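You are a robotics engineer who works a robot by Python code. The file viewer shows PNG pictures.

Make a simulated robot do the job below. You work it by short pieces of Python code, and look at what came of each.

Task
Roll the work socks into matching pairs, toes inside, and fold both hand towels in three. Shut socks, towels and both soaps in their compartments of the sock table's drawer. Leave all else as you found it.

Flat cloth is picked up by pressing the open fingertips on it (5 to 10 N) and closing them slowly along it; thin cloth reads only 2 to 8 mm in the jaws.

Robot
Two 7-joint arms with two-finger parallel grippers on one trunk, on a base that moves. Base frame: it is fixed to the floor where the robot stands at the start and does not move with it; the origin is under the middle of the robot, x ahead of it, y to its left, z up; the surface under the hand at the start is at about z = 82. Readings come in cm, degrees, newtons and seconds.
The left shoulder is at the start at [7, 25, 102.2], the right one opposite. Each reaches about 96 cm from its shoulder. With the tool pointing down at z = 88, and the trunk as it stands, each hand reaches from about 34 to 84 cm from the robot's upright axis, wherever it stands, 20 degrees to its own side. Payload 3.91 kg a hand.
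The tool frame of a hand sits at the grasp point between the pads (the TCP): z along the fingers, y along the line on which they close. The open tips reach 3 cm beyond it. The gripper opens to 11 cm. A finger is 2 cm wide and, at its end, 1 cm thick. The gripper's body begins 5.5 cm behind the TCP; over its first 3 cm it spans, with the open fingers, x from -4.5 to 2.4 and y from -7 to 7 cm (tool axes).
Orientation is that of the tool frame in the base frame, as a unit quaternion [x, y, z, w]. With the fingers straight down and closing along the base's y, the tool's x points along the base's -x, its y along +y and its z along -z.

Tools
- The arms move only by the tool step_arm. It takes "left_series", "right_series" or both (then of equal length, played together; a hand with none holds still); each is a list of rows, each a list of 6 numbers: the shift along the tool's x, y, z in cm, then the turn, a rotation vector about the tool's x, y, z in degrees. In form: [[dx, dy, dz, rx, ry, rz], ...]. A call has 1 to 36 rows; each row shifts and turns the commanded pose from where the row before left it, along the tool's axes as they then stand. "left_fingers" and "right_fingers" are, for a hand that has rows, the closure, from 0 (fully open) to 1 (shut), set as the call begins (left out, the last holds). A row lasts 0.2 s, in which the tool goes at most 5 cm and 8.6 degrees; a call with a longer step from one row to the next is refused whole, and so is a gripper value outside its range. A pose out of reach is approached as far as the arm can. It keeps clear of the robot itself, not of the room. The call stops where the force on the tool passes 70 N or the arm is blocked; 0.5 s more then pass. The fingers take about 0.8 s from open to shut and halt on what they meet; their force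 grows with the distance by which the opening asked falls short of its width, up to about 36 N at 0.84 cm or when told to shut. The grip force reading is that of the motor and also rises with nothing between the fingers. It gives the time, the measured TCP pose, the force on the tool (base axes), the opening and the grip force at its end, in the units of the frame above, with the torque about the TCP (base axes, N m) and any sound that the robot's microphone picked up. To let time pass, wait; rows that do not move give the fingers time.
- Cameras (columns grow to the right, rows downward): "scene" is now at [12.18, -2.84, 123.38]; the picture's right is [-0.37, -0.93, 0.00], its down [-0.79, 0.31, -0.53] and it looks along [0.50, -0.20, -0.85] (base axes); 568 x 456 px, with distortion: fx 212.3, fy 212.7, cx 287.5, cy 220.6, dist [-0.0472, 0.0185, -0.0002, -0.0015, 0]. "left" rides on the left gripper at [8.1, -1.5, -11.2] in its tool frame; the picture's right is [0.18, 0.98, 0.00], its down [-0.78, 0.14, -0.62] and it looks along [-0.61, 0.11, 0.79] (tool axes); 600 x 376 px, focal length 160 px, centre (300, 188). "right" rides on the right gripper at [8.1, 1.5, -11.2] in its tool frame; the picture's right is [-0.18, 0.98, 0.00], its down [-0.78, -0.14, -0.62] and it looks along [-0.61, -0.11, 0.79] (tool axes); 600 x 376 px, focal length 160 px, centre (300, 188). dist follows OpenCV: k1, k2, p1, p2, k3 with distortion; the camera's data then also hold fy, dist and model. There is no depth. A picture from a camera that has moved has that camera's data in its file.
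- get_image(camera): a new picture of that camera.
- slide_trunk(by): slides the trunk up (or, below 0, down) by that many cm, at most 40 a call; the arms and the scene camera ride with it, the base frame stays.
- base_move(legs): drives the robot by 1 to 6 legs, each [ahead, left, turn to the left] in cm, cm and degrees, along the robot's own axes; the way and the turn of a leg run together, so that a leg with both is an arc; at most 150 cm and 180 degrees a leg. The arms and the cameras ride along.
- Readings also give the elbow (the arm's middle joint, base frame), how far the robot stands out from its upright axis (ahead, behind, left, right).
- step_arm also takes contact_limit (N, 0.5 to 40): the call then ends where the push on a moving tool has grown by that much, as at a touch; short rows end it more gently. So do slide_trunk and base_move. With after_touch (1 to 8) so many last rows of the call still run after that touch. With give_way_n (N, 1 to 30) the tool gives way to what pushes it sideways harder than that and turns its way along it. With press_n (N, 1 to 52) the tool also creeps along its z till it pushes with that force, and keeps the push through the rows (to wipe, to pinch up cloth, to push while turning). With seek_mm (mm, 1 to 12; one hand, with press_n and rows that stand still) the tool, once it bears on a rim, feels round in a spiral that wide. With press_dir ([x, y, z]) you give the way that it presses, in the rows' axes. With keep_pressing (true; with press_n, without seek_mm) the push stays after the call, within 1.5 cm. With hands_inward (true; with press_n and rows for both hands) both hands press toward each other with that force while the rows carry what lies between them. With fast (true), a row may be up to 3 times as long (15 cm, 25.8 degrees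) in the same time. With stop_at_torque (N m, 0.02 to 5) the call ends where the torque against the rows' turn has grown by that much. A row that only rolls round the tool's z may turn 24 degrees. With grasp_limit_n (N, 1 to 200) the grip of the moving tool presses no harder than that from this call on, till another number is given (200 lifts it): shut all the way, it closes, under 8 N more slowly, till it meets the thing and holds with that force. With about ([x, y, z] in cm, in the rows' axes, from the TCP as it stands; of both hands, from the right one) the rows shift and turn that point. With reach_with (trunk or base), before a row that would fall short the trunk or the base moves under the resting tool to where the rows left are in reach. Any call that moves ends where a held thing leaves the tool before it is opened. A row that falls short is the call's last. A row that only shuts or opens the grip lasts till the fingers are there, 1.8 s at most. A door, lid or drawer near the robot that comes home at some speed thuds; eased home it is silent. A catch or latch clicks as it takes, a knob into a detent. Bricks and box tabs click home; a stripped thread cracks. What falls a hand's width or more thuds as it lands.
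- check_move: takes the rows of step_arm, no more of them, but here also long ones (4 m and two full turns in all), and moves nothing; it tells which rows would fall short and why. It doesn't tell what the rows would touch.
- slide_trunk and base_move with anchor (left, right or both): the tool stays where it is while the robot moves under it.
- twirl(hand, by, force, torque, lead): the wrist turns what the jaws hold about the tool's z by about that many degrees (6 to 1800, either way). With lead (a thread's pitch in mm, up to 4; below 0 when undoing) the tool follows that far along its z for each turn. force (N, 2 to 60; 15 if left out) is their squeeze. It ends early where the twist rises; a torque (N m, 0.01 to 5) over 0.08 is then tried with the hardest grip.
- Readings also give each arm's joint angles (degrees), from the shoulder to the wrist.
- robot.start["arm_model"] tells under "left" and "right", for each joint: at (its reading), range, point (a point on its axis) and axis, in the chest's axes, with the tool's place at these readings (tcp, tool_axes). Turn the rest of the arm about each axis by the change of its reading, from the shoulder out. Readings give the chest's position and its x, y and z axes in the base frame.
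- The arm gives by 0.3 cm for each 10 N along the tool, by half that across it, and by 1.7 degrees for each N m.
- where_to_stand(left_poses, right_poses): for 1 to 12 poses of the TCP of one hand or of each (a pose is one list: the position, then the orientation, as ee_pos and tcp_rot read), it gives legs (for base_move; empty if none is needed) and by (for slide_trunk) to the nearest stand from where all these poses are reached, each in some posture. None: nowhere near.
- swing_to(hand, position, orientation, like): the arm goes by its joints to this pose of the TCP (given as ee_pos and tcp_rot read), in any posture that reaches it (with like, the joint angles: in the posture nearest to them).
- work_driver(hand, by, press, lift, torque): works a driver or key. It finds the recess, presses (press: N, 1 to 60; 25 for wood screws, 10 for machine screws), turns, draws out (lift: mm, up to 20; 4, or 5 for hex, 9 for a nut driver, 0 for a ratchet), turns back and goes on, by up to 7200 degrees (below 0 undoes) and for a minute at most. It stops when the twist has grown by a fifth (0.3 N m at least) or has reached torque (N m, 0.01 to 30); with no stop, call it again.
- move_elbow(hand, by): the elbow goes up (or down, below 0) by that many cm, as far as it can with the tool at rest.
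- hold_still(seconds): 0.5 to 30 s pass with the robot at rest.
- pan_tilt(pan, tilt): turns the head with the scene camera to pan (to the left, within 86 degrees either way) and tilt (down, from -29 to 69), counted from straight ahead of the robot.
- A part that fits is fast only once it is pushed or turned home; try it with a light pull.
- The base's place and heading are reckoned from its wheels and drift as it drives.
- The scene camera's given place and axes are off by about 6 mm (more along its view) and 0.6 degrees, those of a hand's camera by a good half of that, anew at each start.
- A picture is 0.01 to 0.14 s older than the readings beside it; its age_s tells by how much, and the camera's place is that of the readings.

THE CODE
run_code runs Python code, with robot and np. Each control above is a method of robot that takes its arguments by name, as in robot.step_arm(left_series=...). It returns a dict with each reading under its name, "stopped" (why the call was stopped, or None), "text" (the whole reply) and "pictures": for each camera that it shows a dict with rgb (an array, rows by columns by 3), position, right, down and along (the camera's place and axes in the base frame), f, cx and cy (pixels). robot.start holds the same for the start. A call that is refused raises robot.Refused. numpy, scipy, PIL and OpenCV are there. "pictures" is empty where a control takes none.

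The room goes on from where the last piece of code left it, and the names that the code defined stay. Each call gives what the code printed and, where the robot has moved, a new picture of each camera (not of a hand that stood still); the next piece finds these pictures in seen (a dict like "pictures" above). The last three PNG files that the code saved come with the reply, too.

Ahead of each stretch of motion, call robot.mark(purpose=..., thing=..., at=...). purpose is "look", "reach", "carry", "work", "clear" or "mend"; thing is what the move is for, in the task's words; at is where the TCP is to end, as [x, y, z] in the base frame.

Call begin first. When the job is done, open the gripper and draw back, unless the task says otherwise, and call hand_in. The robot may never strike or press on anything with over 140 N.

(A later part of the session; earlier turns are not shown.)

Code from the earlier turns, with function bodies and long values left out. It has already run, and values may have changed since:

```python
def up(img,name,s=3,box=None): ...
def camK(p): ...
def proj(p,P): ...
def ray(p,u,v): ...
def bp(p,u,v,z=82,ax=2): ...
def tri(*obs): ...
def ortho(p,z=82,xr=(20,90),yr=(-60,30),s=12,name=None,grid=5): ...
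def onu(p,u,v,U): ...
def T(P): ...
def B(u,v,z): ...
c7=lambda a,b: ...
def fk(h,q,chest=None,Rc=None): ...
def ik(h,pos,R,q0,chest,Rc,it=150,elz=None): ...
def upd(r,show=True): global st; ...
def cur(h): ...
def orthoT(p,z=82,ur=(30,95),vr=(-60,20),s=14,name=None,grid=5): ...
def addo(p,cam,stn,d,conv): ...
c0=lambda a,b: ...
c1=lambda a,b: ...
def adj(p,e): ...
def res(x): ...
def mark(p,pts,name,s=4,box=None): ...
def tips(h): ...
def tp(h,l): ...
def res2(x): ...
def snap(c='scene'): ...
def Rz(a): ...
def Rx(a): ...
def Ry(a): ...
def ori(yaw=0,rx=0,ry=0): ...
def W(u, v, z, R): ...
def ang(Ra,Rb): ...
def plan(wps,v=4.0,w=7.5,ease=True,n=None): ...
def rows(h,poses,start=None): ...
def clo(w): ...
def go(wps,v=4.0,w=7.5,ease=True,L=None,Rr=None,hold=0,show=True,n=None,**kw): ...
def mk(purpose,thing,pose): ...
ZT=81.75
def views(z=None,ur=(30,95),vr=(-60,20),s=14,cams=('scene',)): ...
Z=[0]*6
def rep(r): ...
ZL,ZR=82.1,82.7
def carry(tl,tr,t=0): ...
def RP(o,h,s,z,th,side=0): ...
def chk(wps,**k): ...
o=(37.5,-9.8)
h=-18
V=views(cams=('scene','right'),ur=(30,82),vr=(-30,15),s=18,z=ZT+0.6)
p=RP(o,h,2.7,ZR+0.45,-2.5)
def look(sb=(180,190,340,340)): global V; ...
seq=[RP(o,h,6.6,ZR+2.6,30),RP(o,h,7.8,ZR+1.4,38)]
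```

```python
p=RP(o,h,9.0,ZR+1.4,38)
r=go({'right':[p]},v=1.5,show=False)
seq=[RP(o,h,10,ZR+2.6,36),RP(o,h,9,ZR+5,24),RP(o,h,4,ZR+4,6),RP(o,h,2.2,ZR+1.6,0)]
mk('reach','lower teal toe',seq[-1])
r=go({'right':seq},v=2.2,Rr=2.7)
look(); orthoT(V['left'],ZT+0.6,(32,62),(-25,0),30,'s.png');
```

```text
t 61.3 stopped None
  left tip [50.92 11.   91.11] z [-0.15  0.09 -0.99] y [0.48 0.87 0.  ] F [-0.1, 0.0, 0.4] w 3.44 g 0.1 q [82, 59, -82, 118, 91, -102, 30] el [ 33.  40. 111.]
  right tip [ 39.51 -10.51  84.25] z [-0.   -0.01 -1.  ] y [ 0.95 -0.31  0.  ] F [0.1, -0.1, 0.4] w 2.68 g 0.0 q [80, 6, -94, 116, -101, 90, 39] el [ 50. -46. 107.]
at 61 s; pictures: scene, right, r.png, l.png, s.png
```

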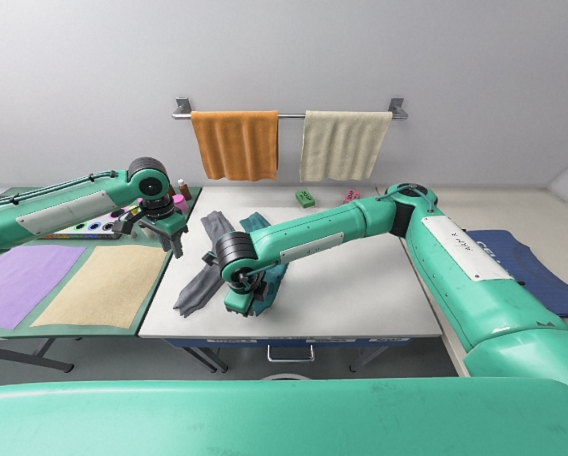

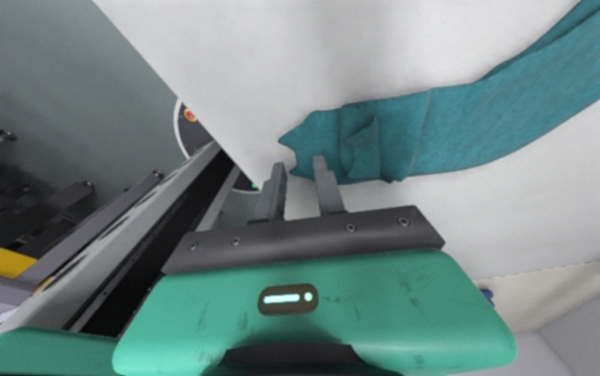

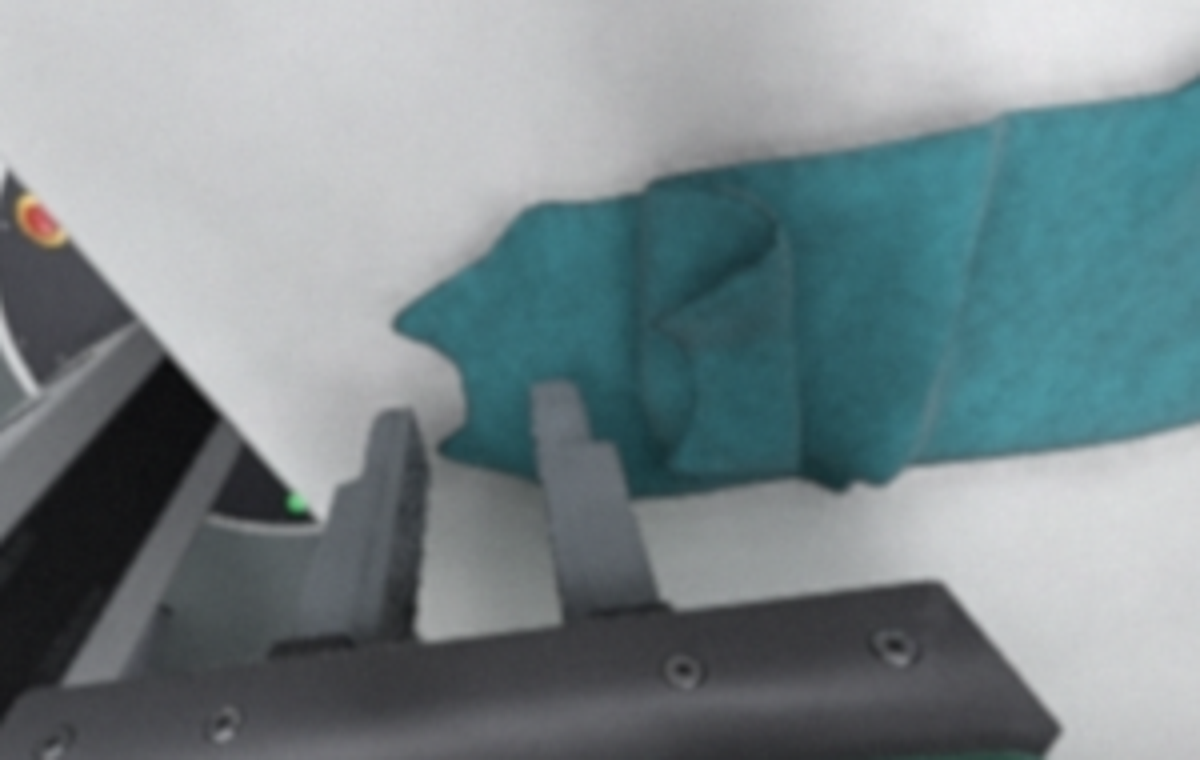

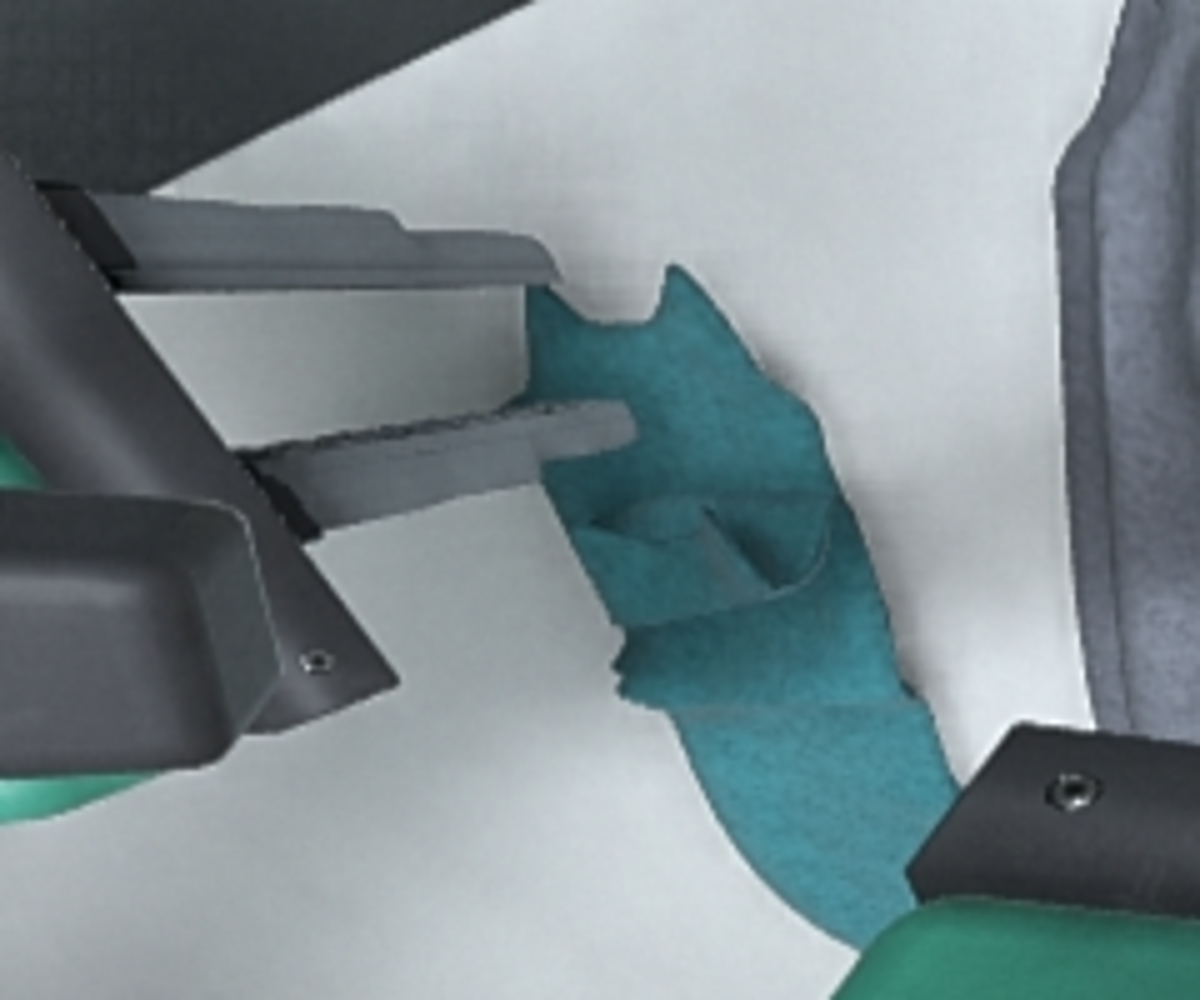

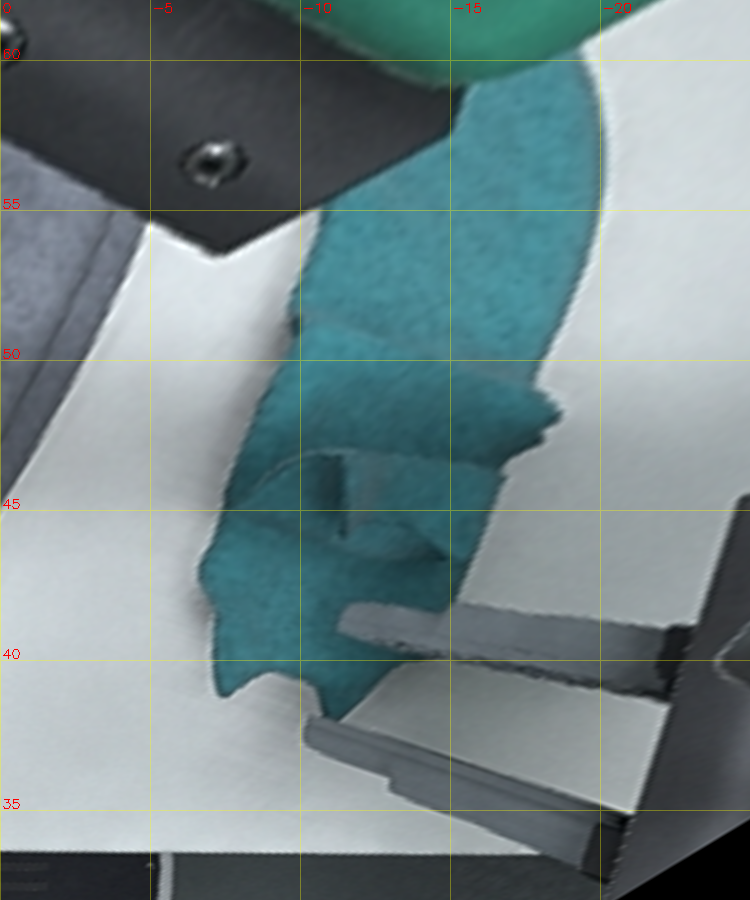

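```python
p=RP(o,h,4.2,ZR+0.3,0)
mk('work','pinch the lower teal toe',p)
r=go({'right':[RP(o,h,4.0,ZR+1.2,0),p]},Rr=2.3,v=1.2,show=False)
r=upd(robot.step_arm(right_series=[Z]*3,press_n=8))
r=upd(robot.step_arm(right_series=[Z]*2,right_fingers=1,press_n=8))
seq=[RP(o,h,3.6,ZR+2,0),RP(o,h,4.2,ZR+5,8)]
mk('work','roll the teal socks',seq[-1])
r=go({'right':seq},v=1.5,w=6)
look()
```

```text
t 63.1 stopped None
  left tip [50.86 10.97 91.16] z [-0.15  0.09 -0.99] y [0.48 0.87 0.  ] F [-0.2, 0.0, 0.5] w 3.44 g 0.0 q [82, 59, -82, 118, 91, -102, 30] el [ 33.  40. 111.]
  right tip [ 41.53 -11.04  82.61] z [ 0.01  0.   -1.  ] y [ 0.95 -0.31  0.01] F [-0.1, -0.5, 10.0] w 2.26 g 0.1 q [79, 7, -96, 114, -104, 88, 35] el [ 50. -47. 107.]
t 64.2 stopped None
  left tip [50.89 10.97 91.13] z [-0.15  0.09 -0.99] y [0.48 0.87 0.  ] F [-0.2, 0.0, 0.3] w 3.44 g 0.0 q [82, 59, -82, 118, 91, -102, 30] el [ 33.  40. 111.]
  right tip [ 41.57 -11.02  82.58] z [ 0.01  0.   -1.  ] y [ 0.95 -0.31  0.01] F [-0.2, -0.3, 8.0] w 0.23 g 36.1 q [79, 7, -96, 114, -103, 88, 35] el [ 50. -47. 106.]
t 65.4 stopped None
  left tip [50.91 10.98 91.13] z [-0.15  0.09 -0.99] y [0.48 0.87 0.  ] F [-0.2, 0.0, 0.4] w 3.44 g 0.0 q [82, 60, -82, 119, 91, -102, 30] el [ 33.  40. 111.]
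  right tip [ 41.48 -11.1   87.48] z [-0.14  0.04 -0.99] y [ 0.94 -0.3  -0.14] F [0.1, 0.0, -0.1] w 0.23 g 36.4 q [80, 10, -89, 113, -92, 89, 30] el [ 50. -49. 108.]
at 65 s; pictures: scene, right, r.png, l.png, s.png
```

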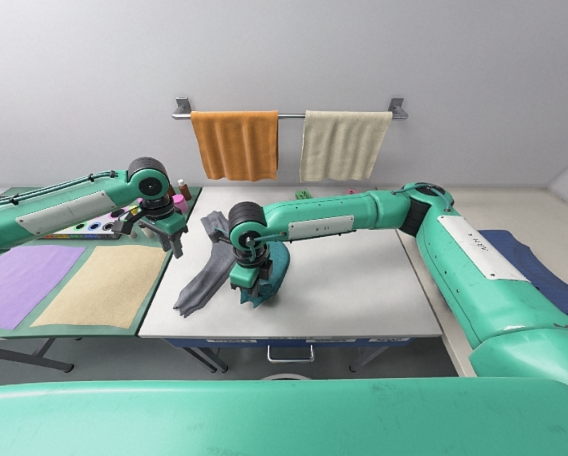

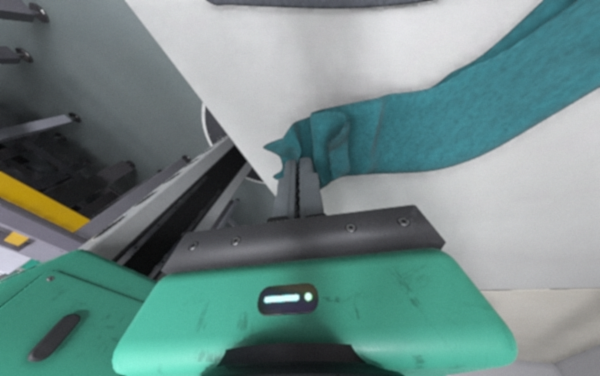

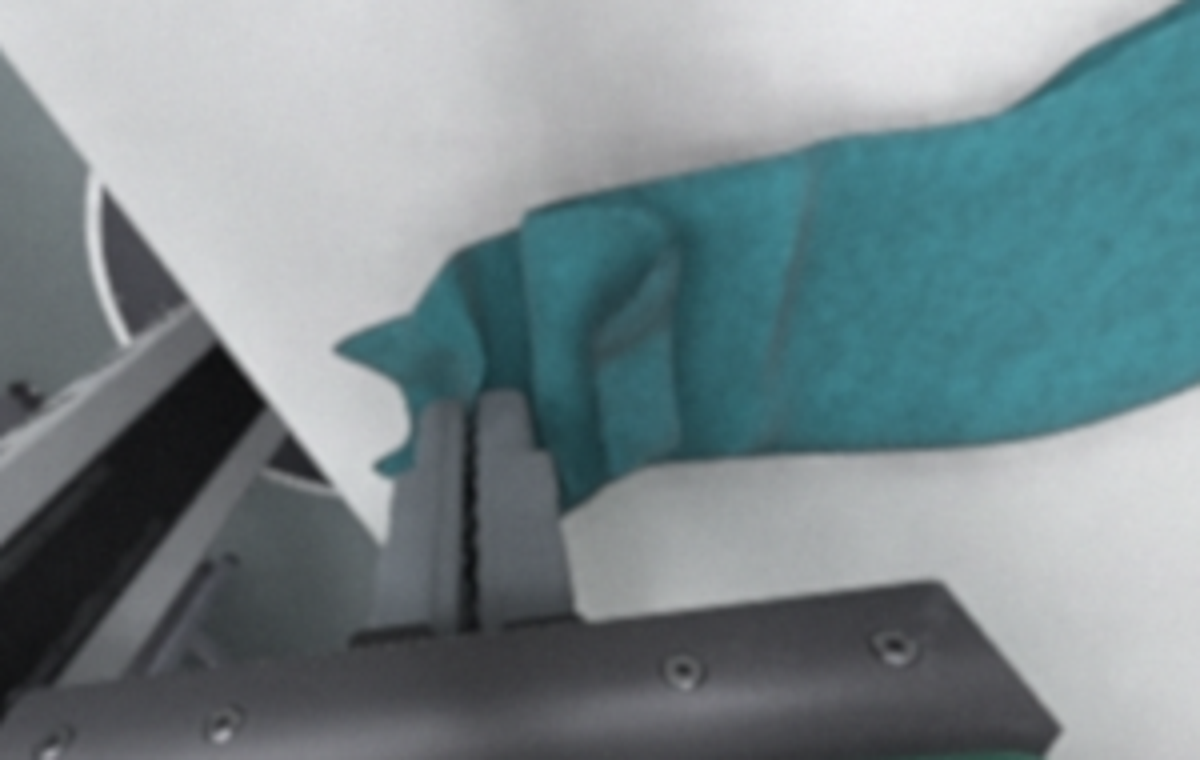

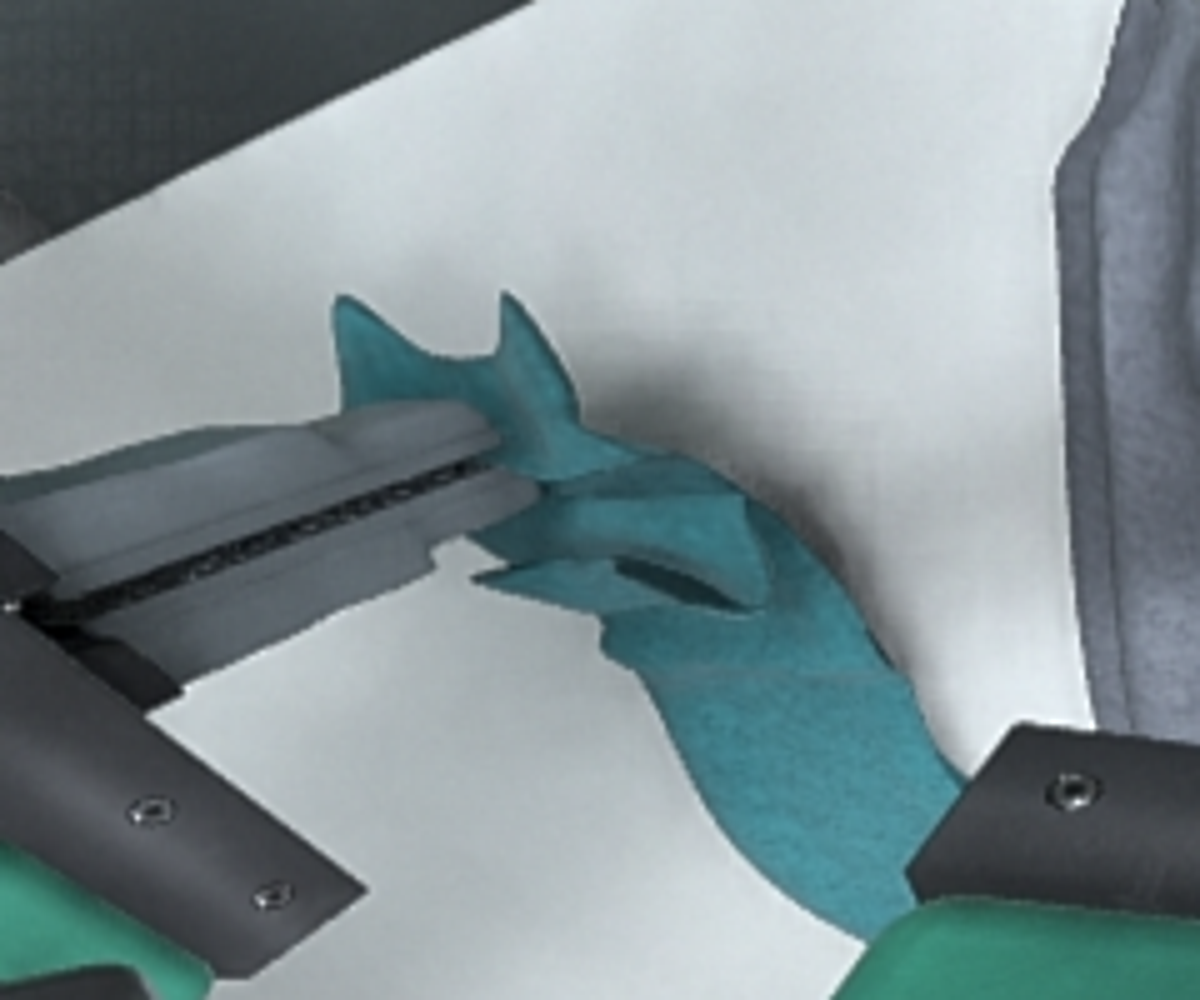

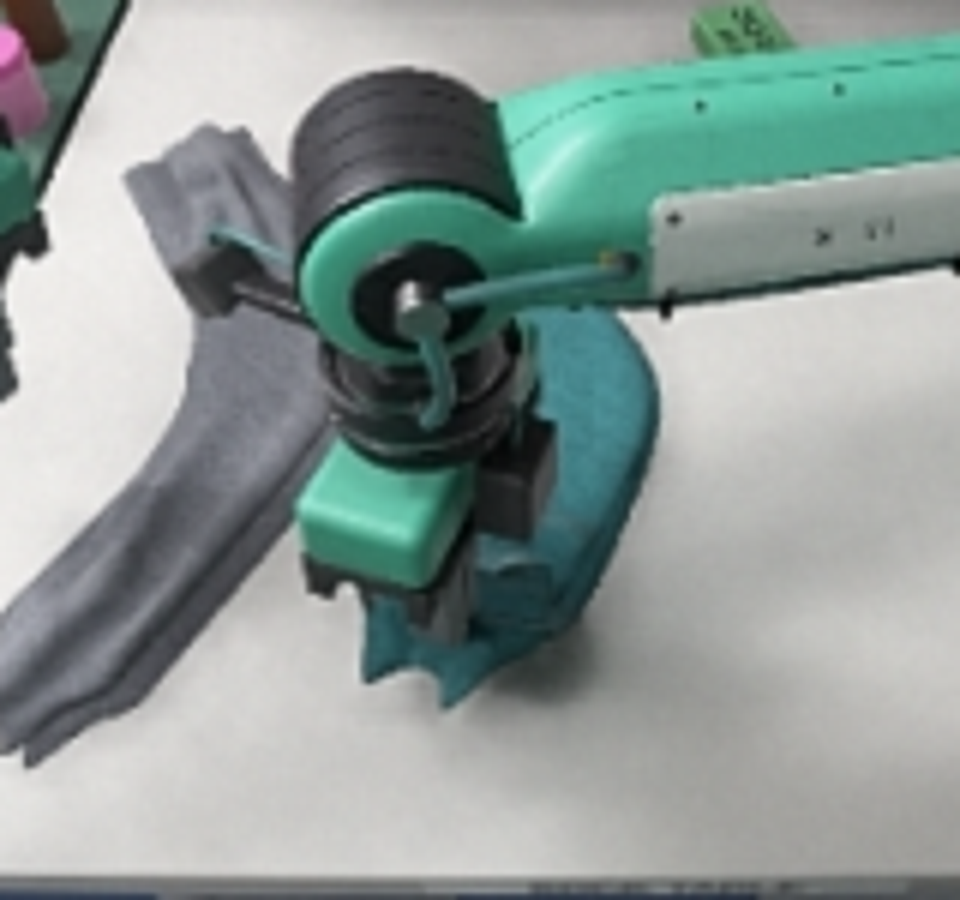

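```python
seq=[RP(o,h,6.5,ZR+4.9,20),RP(o,h,9.6,ZR+3.8,34),RP(o,h,11.6,ZR+2.4,42)]
mk('work','roll the teal socks',seq[-1])
r=go({'right':seq},v=1.5,w=6)
look()
```

```text
t 67.6 stopped None
  left tip [50.9  10.99 91.13] z [-0.15  0.09 -0.99] y [0.48 0.87 0.  ] F [-0.1, -0.2, 0.5] w 3.44 g 0.1 q [82, 60, -82, 119, 91, -102, 30] el [ 33.  40. 111.]
  right tip [ 48.58 -13.51  85.01] z [-0.63  0.21 -0.75] y [ 0.71 -0.23 -0.67] F [0.3, 0.0, 0.2] w 0.23 g 36.1 q [69, 15, -80, 87, -69, 93, 0] el [ 48. -52. 101.]
at 68 s; pictures: scene, right, r.png, l.png, s.png
```

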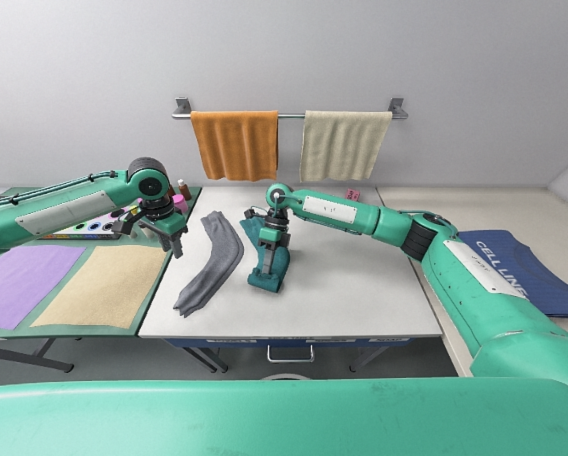

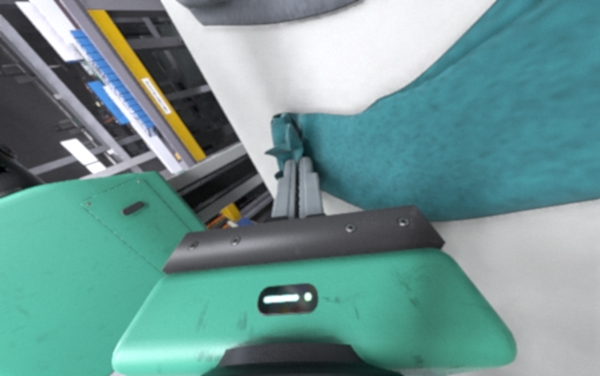

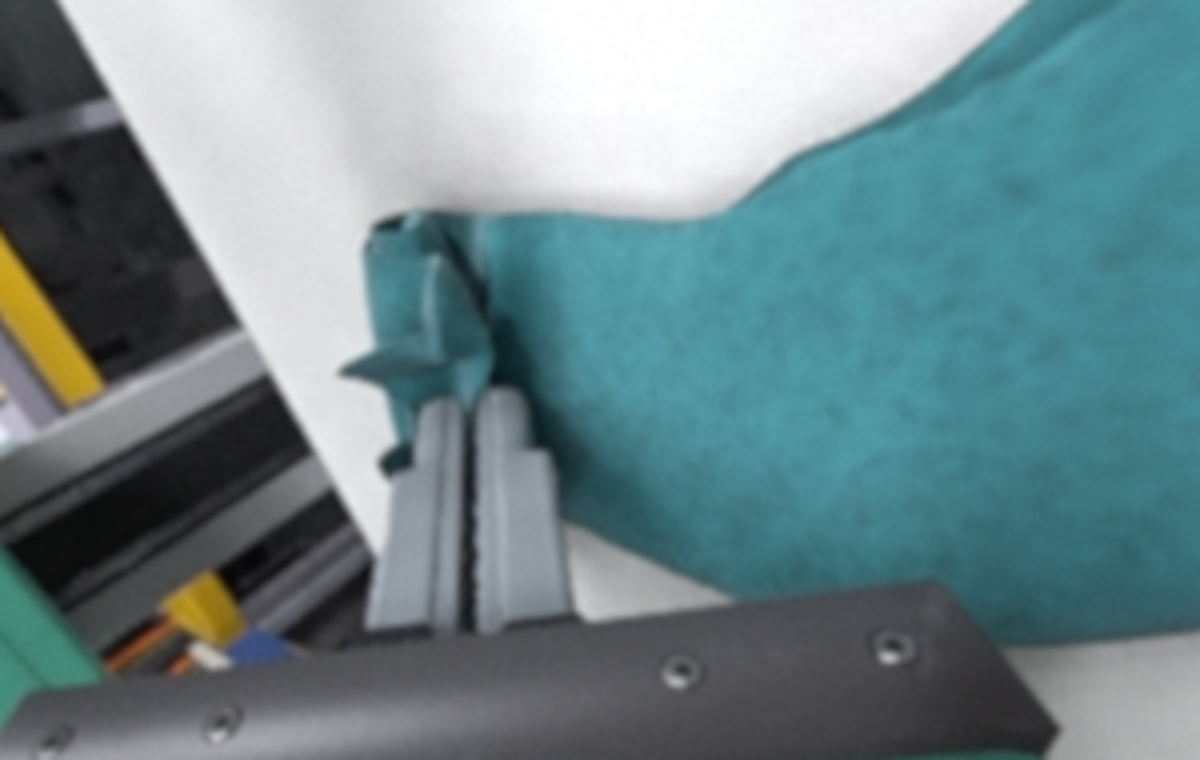

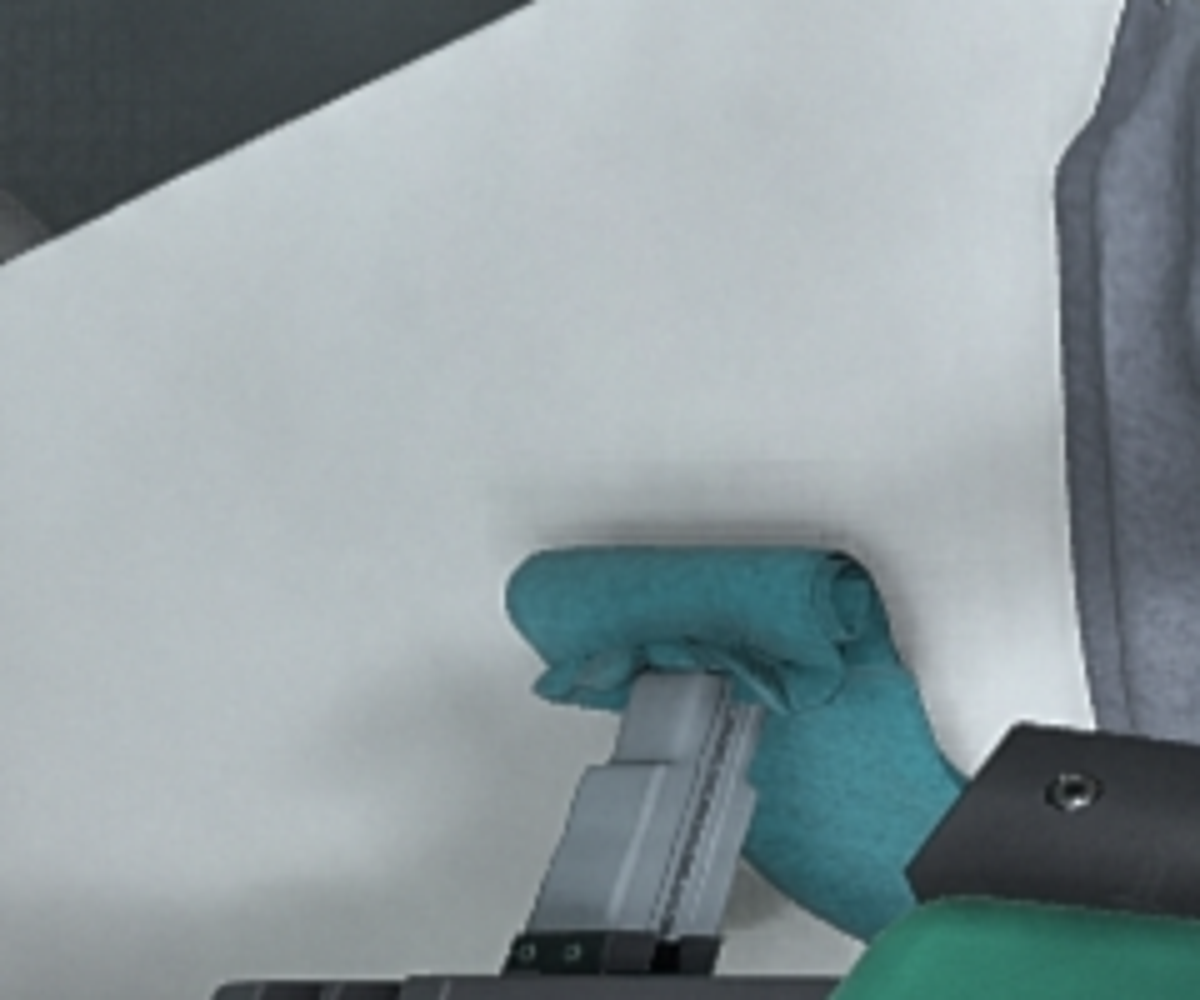

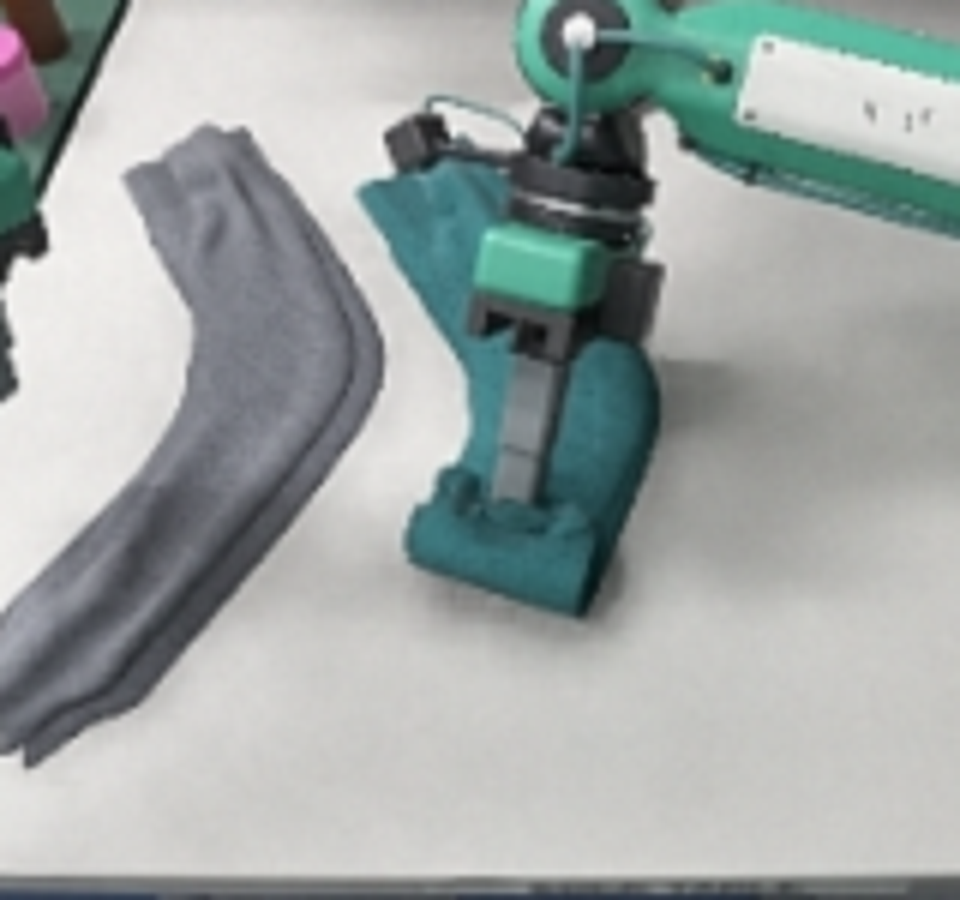

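```python
ZR=82.5
r=go({'right':[RP(o,h,13.2,ZR+1.9,42)]},v=1.2,show=False)
r=upd(robot.step_arm(right_series=[[0,-0.3,-0.2,0,0,0],[0,-0.2,-1.2,0,0,0]],right_fingers=clo(1.5)),False)
seq=[RP(o,h,15,ZR+5.5,32),RP(o,h,12,ZR+7.5,5),RP(o,h,8,ZR+7,-22)]
mk('reach','teal roll',seq[-1])
r=go({'right':seq},v=2.5,Rr=6.0)
look(); orthoT(V['left'],ZT+1.8,(38,62),(-25,0),30,'s.png');
```

```text
t 71.7 stopped None
  left tip [50.91 10.97 91.13] z [-0.15  0.09 -0.99] y [0.48 0.87 0.  ] F [-0.1, -0.5, 0.4] w 3.44 g 0.0 q [82, 59, -82, 118, 91, -102, 30] el [ 33.  40. 111.]
  right tip [ 45.17 -12.38  89.5 ] z [ 0.36 -0.11 -0.93] y [ 0.88 -0.29  0.37] F [-0.5, -0.1, -0.3] w 5.97 g 0.1 q [90, 3, -97, 119, -110, 99, 43] el [ 51. -44. 114.]
at 72 s; pictures: scene, right, r.png, l.png, s.png
```

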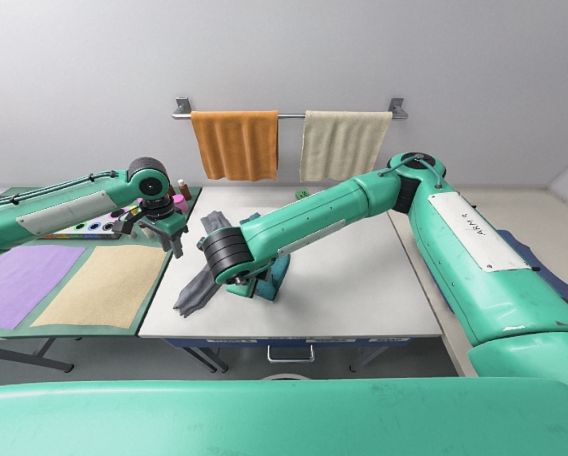

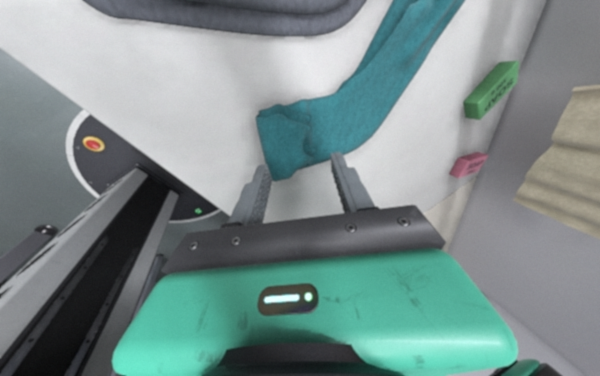

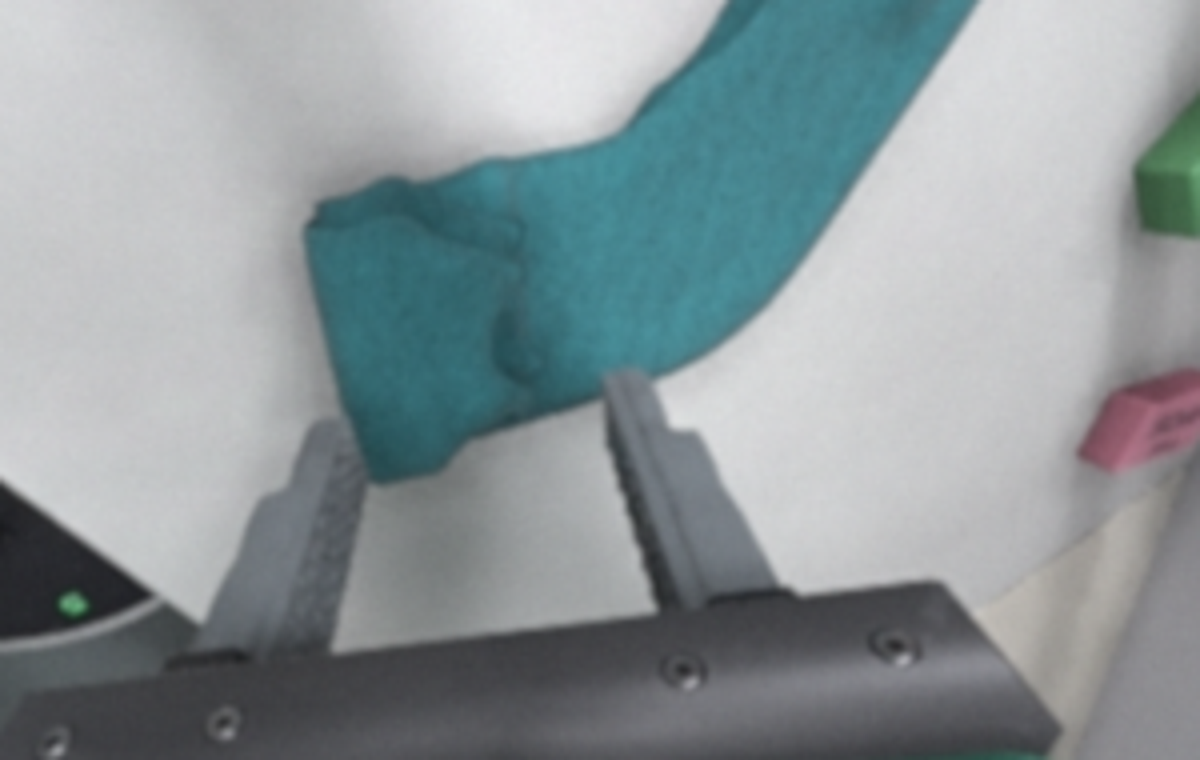

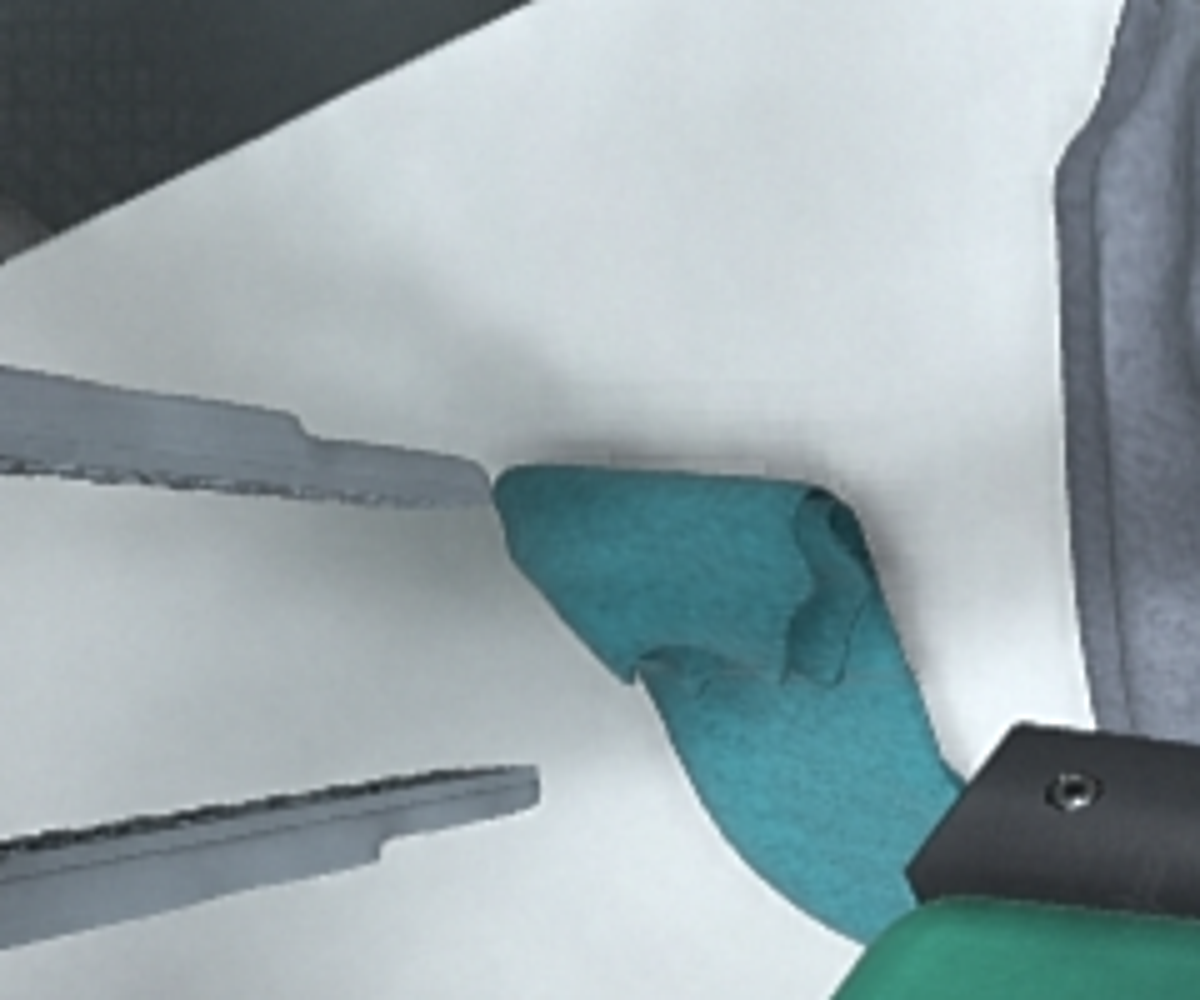

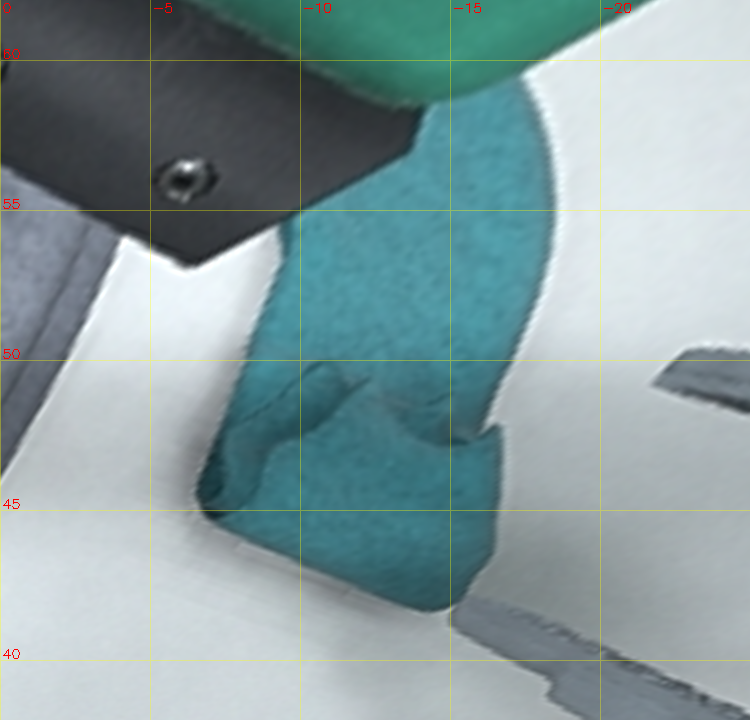

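```python
seq=[RP(o,h,7.3,ZR+3.5,-12),RP(o,h,7.3,ZR+0.62,-8)]
mk('reach','teal roll',seq[-1])
r=go({'right':seq},v=2,Rr=4.6)
look()
mk('work','roll the teal socks',seq[-1])
r=upd(robot.step_arm(right_series=[Z]*2,right_fingers=clo(2.6)),False)
r=upd(robot.step_arm(right_series=[Z]*2,right_fingers=1,grasp_limit_n=15))
up(V['left']['rgb'],'l0.png',5,(0,50,240,250))
V=dict(scene=snap(),left=snap('left'),right=snap('right'))
up(V['right']['rgb'],'r.png',4,(180,60,480,250)); up(V['left']['rgb'],'l.png',5,(0,50,240,250))
```

```text
t 72.9 stopped None
  left tip [50.89 10.98 91.14] z [-0.15  0.09 -0.99] y [0.48 0.87 0.  ] F [-0.1, -0.1, 0.3] w 3.44 g 0.1 q [82, 59, -82, 119, 91, -102, 30] el [ 33.  40. 111.]
  right tip [ 44.37 -12.06  83.09] z [ 0.13 -0.05 -0.99] y [ 0.94 -0.31  0.14] F [0.4, 0.5, 0.1] w 4.58 g 0.3 q [82, 7, -97, 114, -108, 91, 36] el [ 51. -47. 108.]
t 75.3 stopped None
  left tip [50.9  10.98 91.13] z [-0.15  0.09 -0.99] y [0.48 0.87 0.  ] F [0.0, -0.3, 0.2] w 3.44 g 0.2 q [82, 59, -82, 119, 91, -102, 30] el [ 33.  40. 111.]
  right tip [ 44.34 -12.05  83.12] z [ 0.13 -0.04 -0.99] y [ 0.94 -0.31  0.14] F [0.4, 0.3, 2.6] w 0.74 g 21.5 q [82, 7, -97, 114, -108, 91, 36] el [ 51. -47. 108.]
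at 76 s; pictures: scene, right, l0.png, r.png, l.png
```

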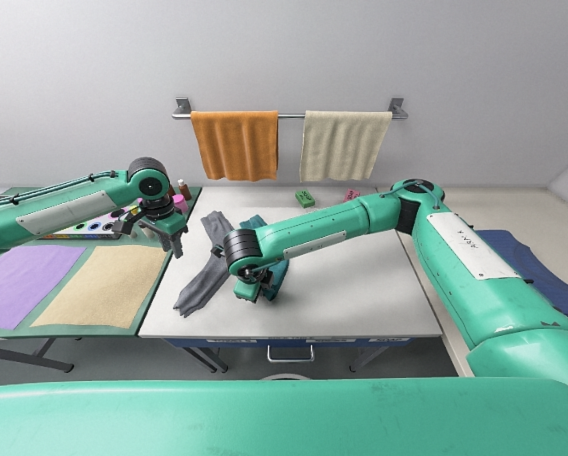

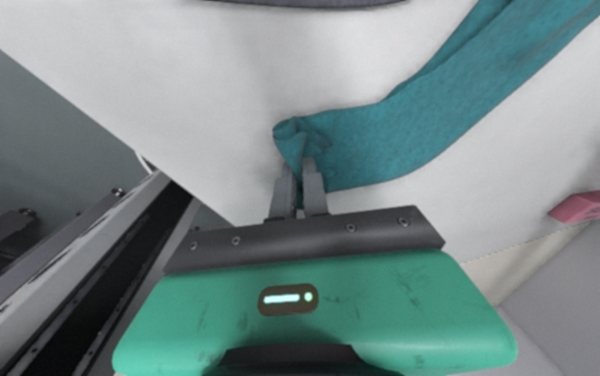

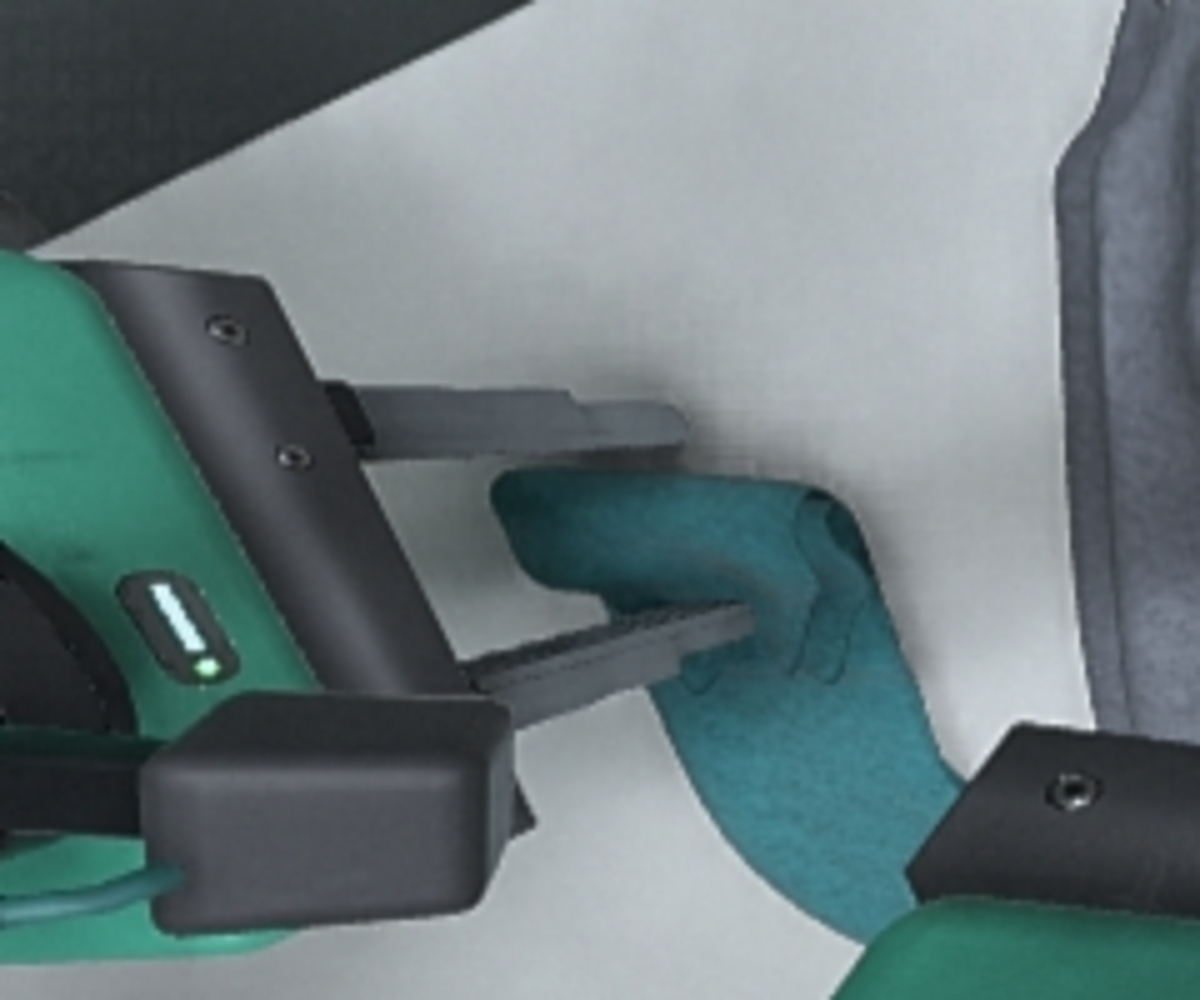

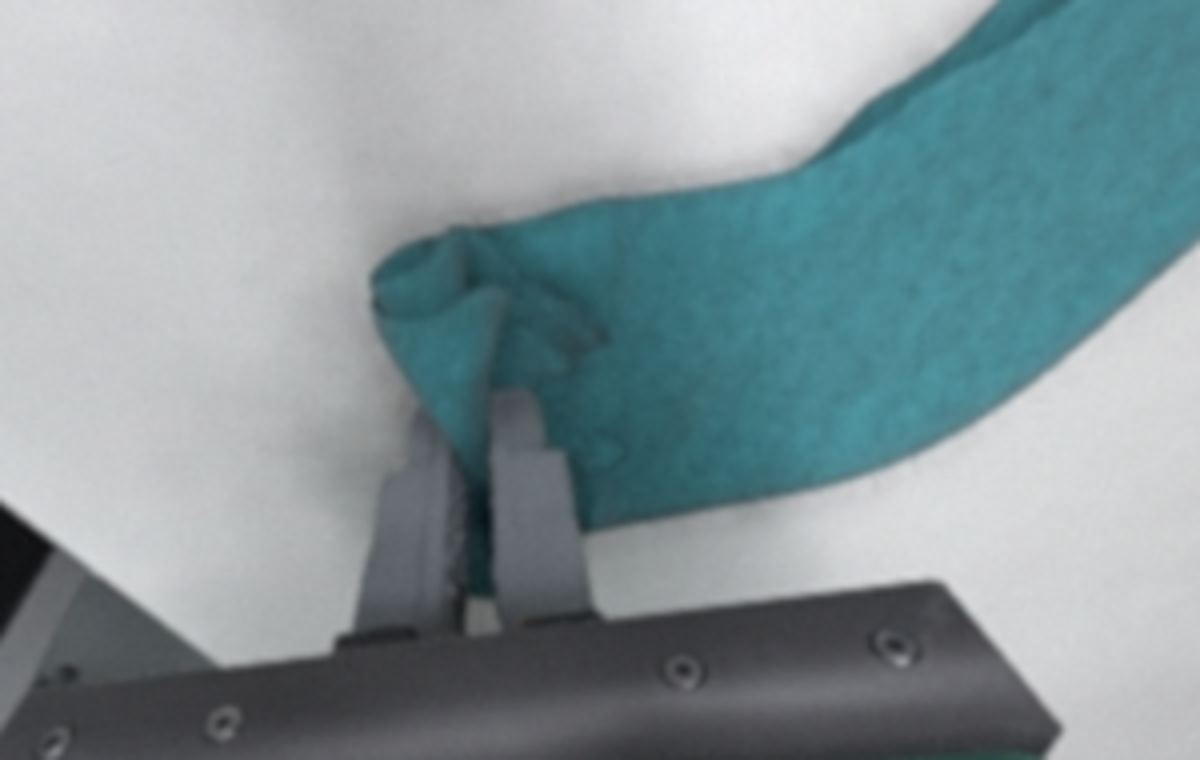

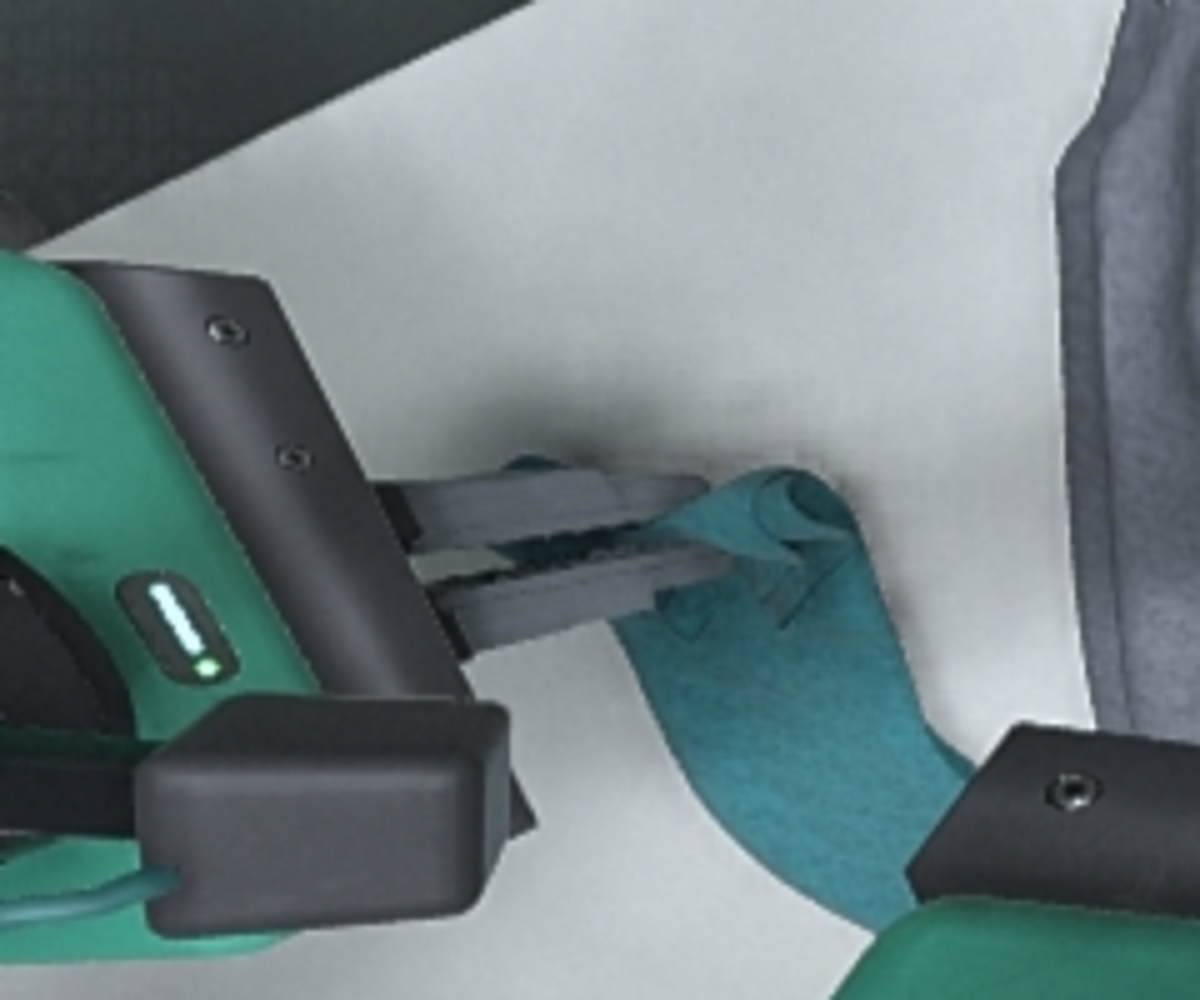

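```python
seq=[RP(o,h,7.7,ZR+2.4,5),RP(o,h+2,9.3,ZR+3.6,28),RP(o,h+2,11.8,ZR+3.0,52)]
mk('work','roll the teal socks',seq[-1])
r=go({'right':seq},v=1.5,w=7)
look()
```

```text
t 78.2 stopped None
  left tip [50.91 10.99 91.12] z [-0.15  0.09 -0.99] y [0.48 0.87 0.  ] F [0.1, -0.1, 0.1] w 3.44 g 0.0 q [82, 60, -82, 119, 91, -102, 30] el [ 33.  40. 111.]
  right tip [ 48.94 -12.99  85.46] z [-0.76  0.21 -0.61] y [ 0.59 -0.17 -0.79] F [0.2, -0.1, -0.2] w 0.7 g 20.8 q [68, 12, -80, 79, -61, 98, -5] el [ 48. -50.  99.]
at 78 s; pictures: scene, right, r.png, l.png, s.png
```

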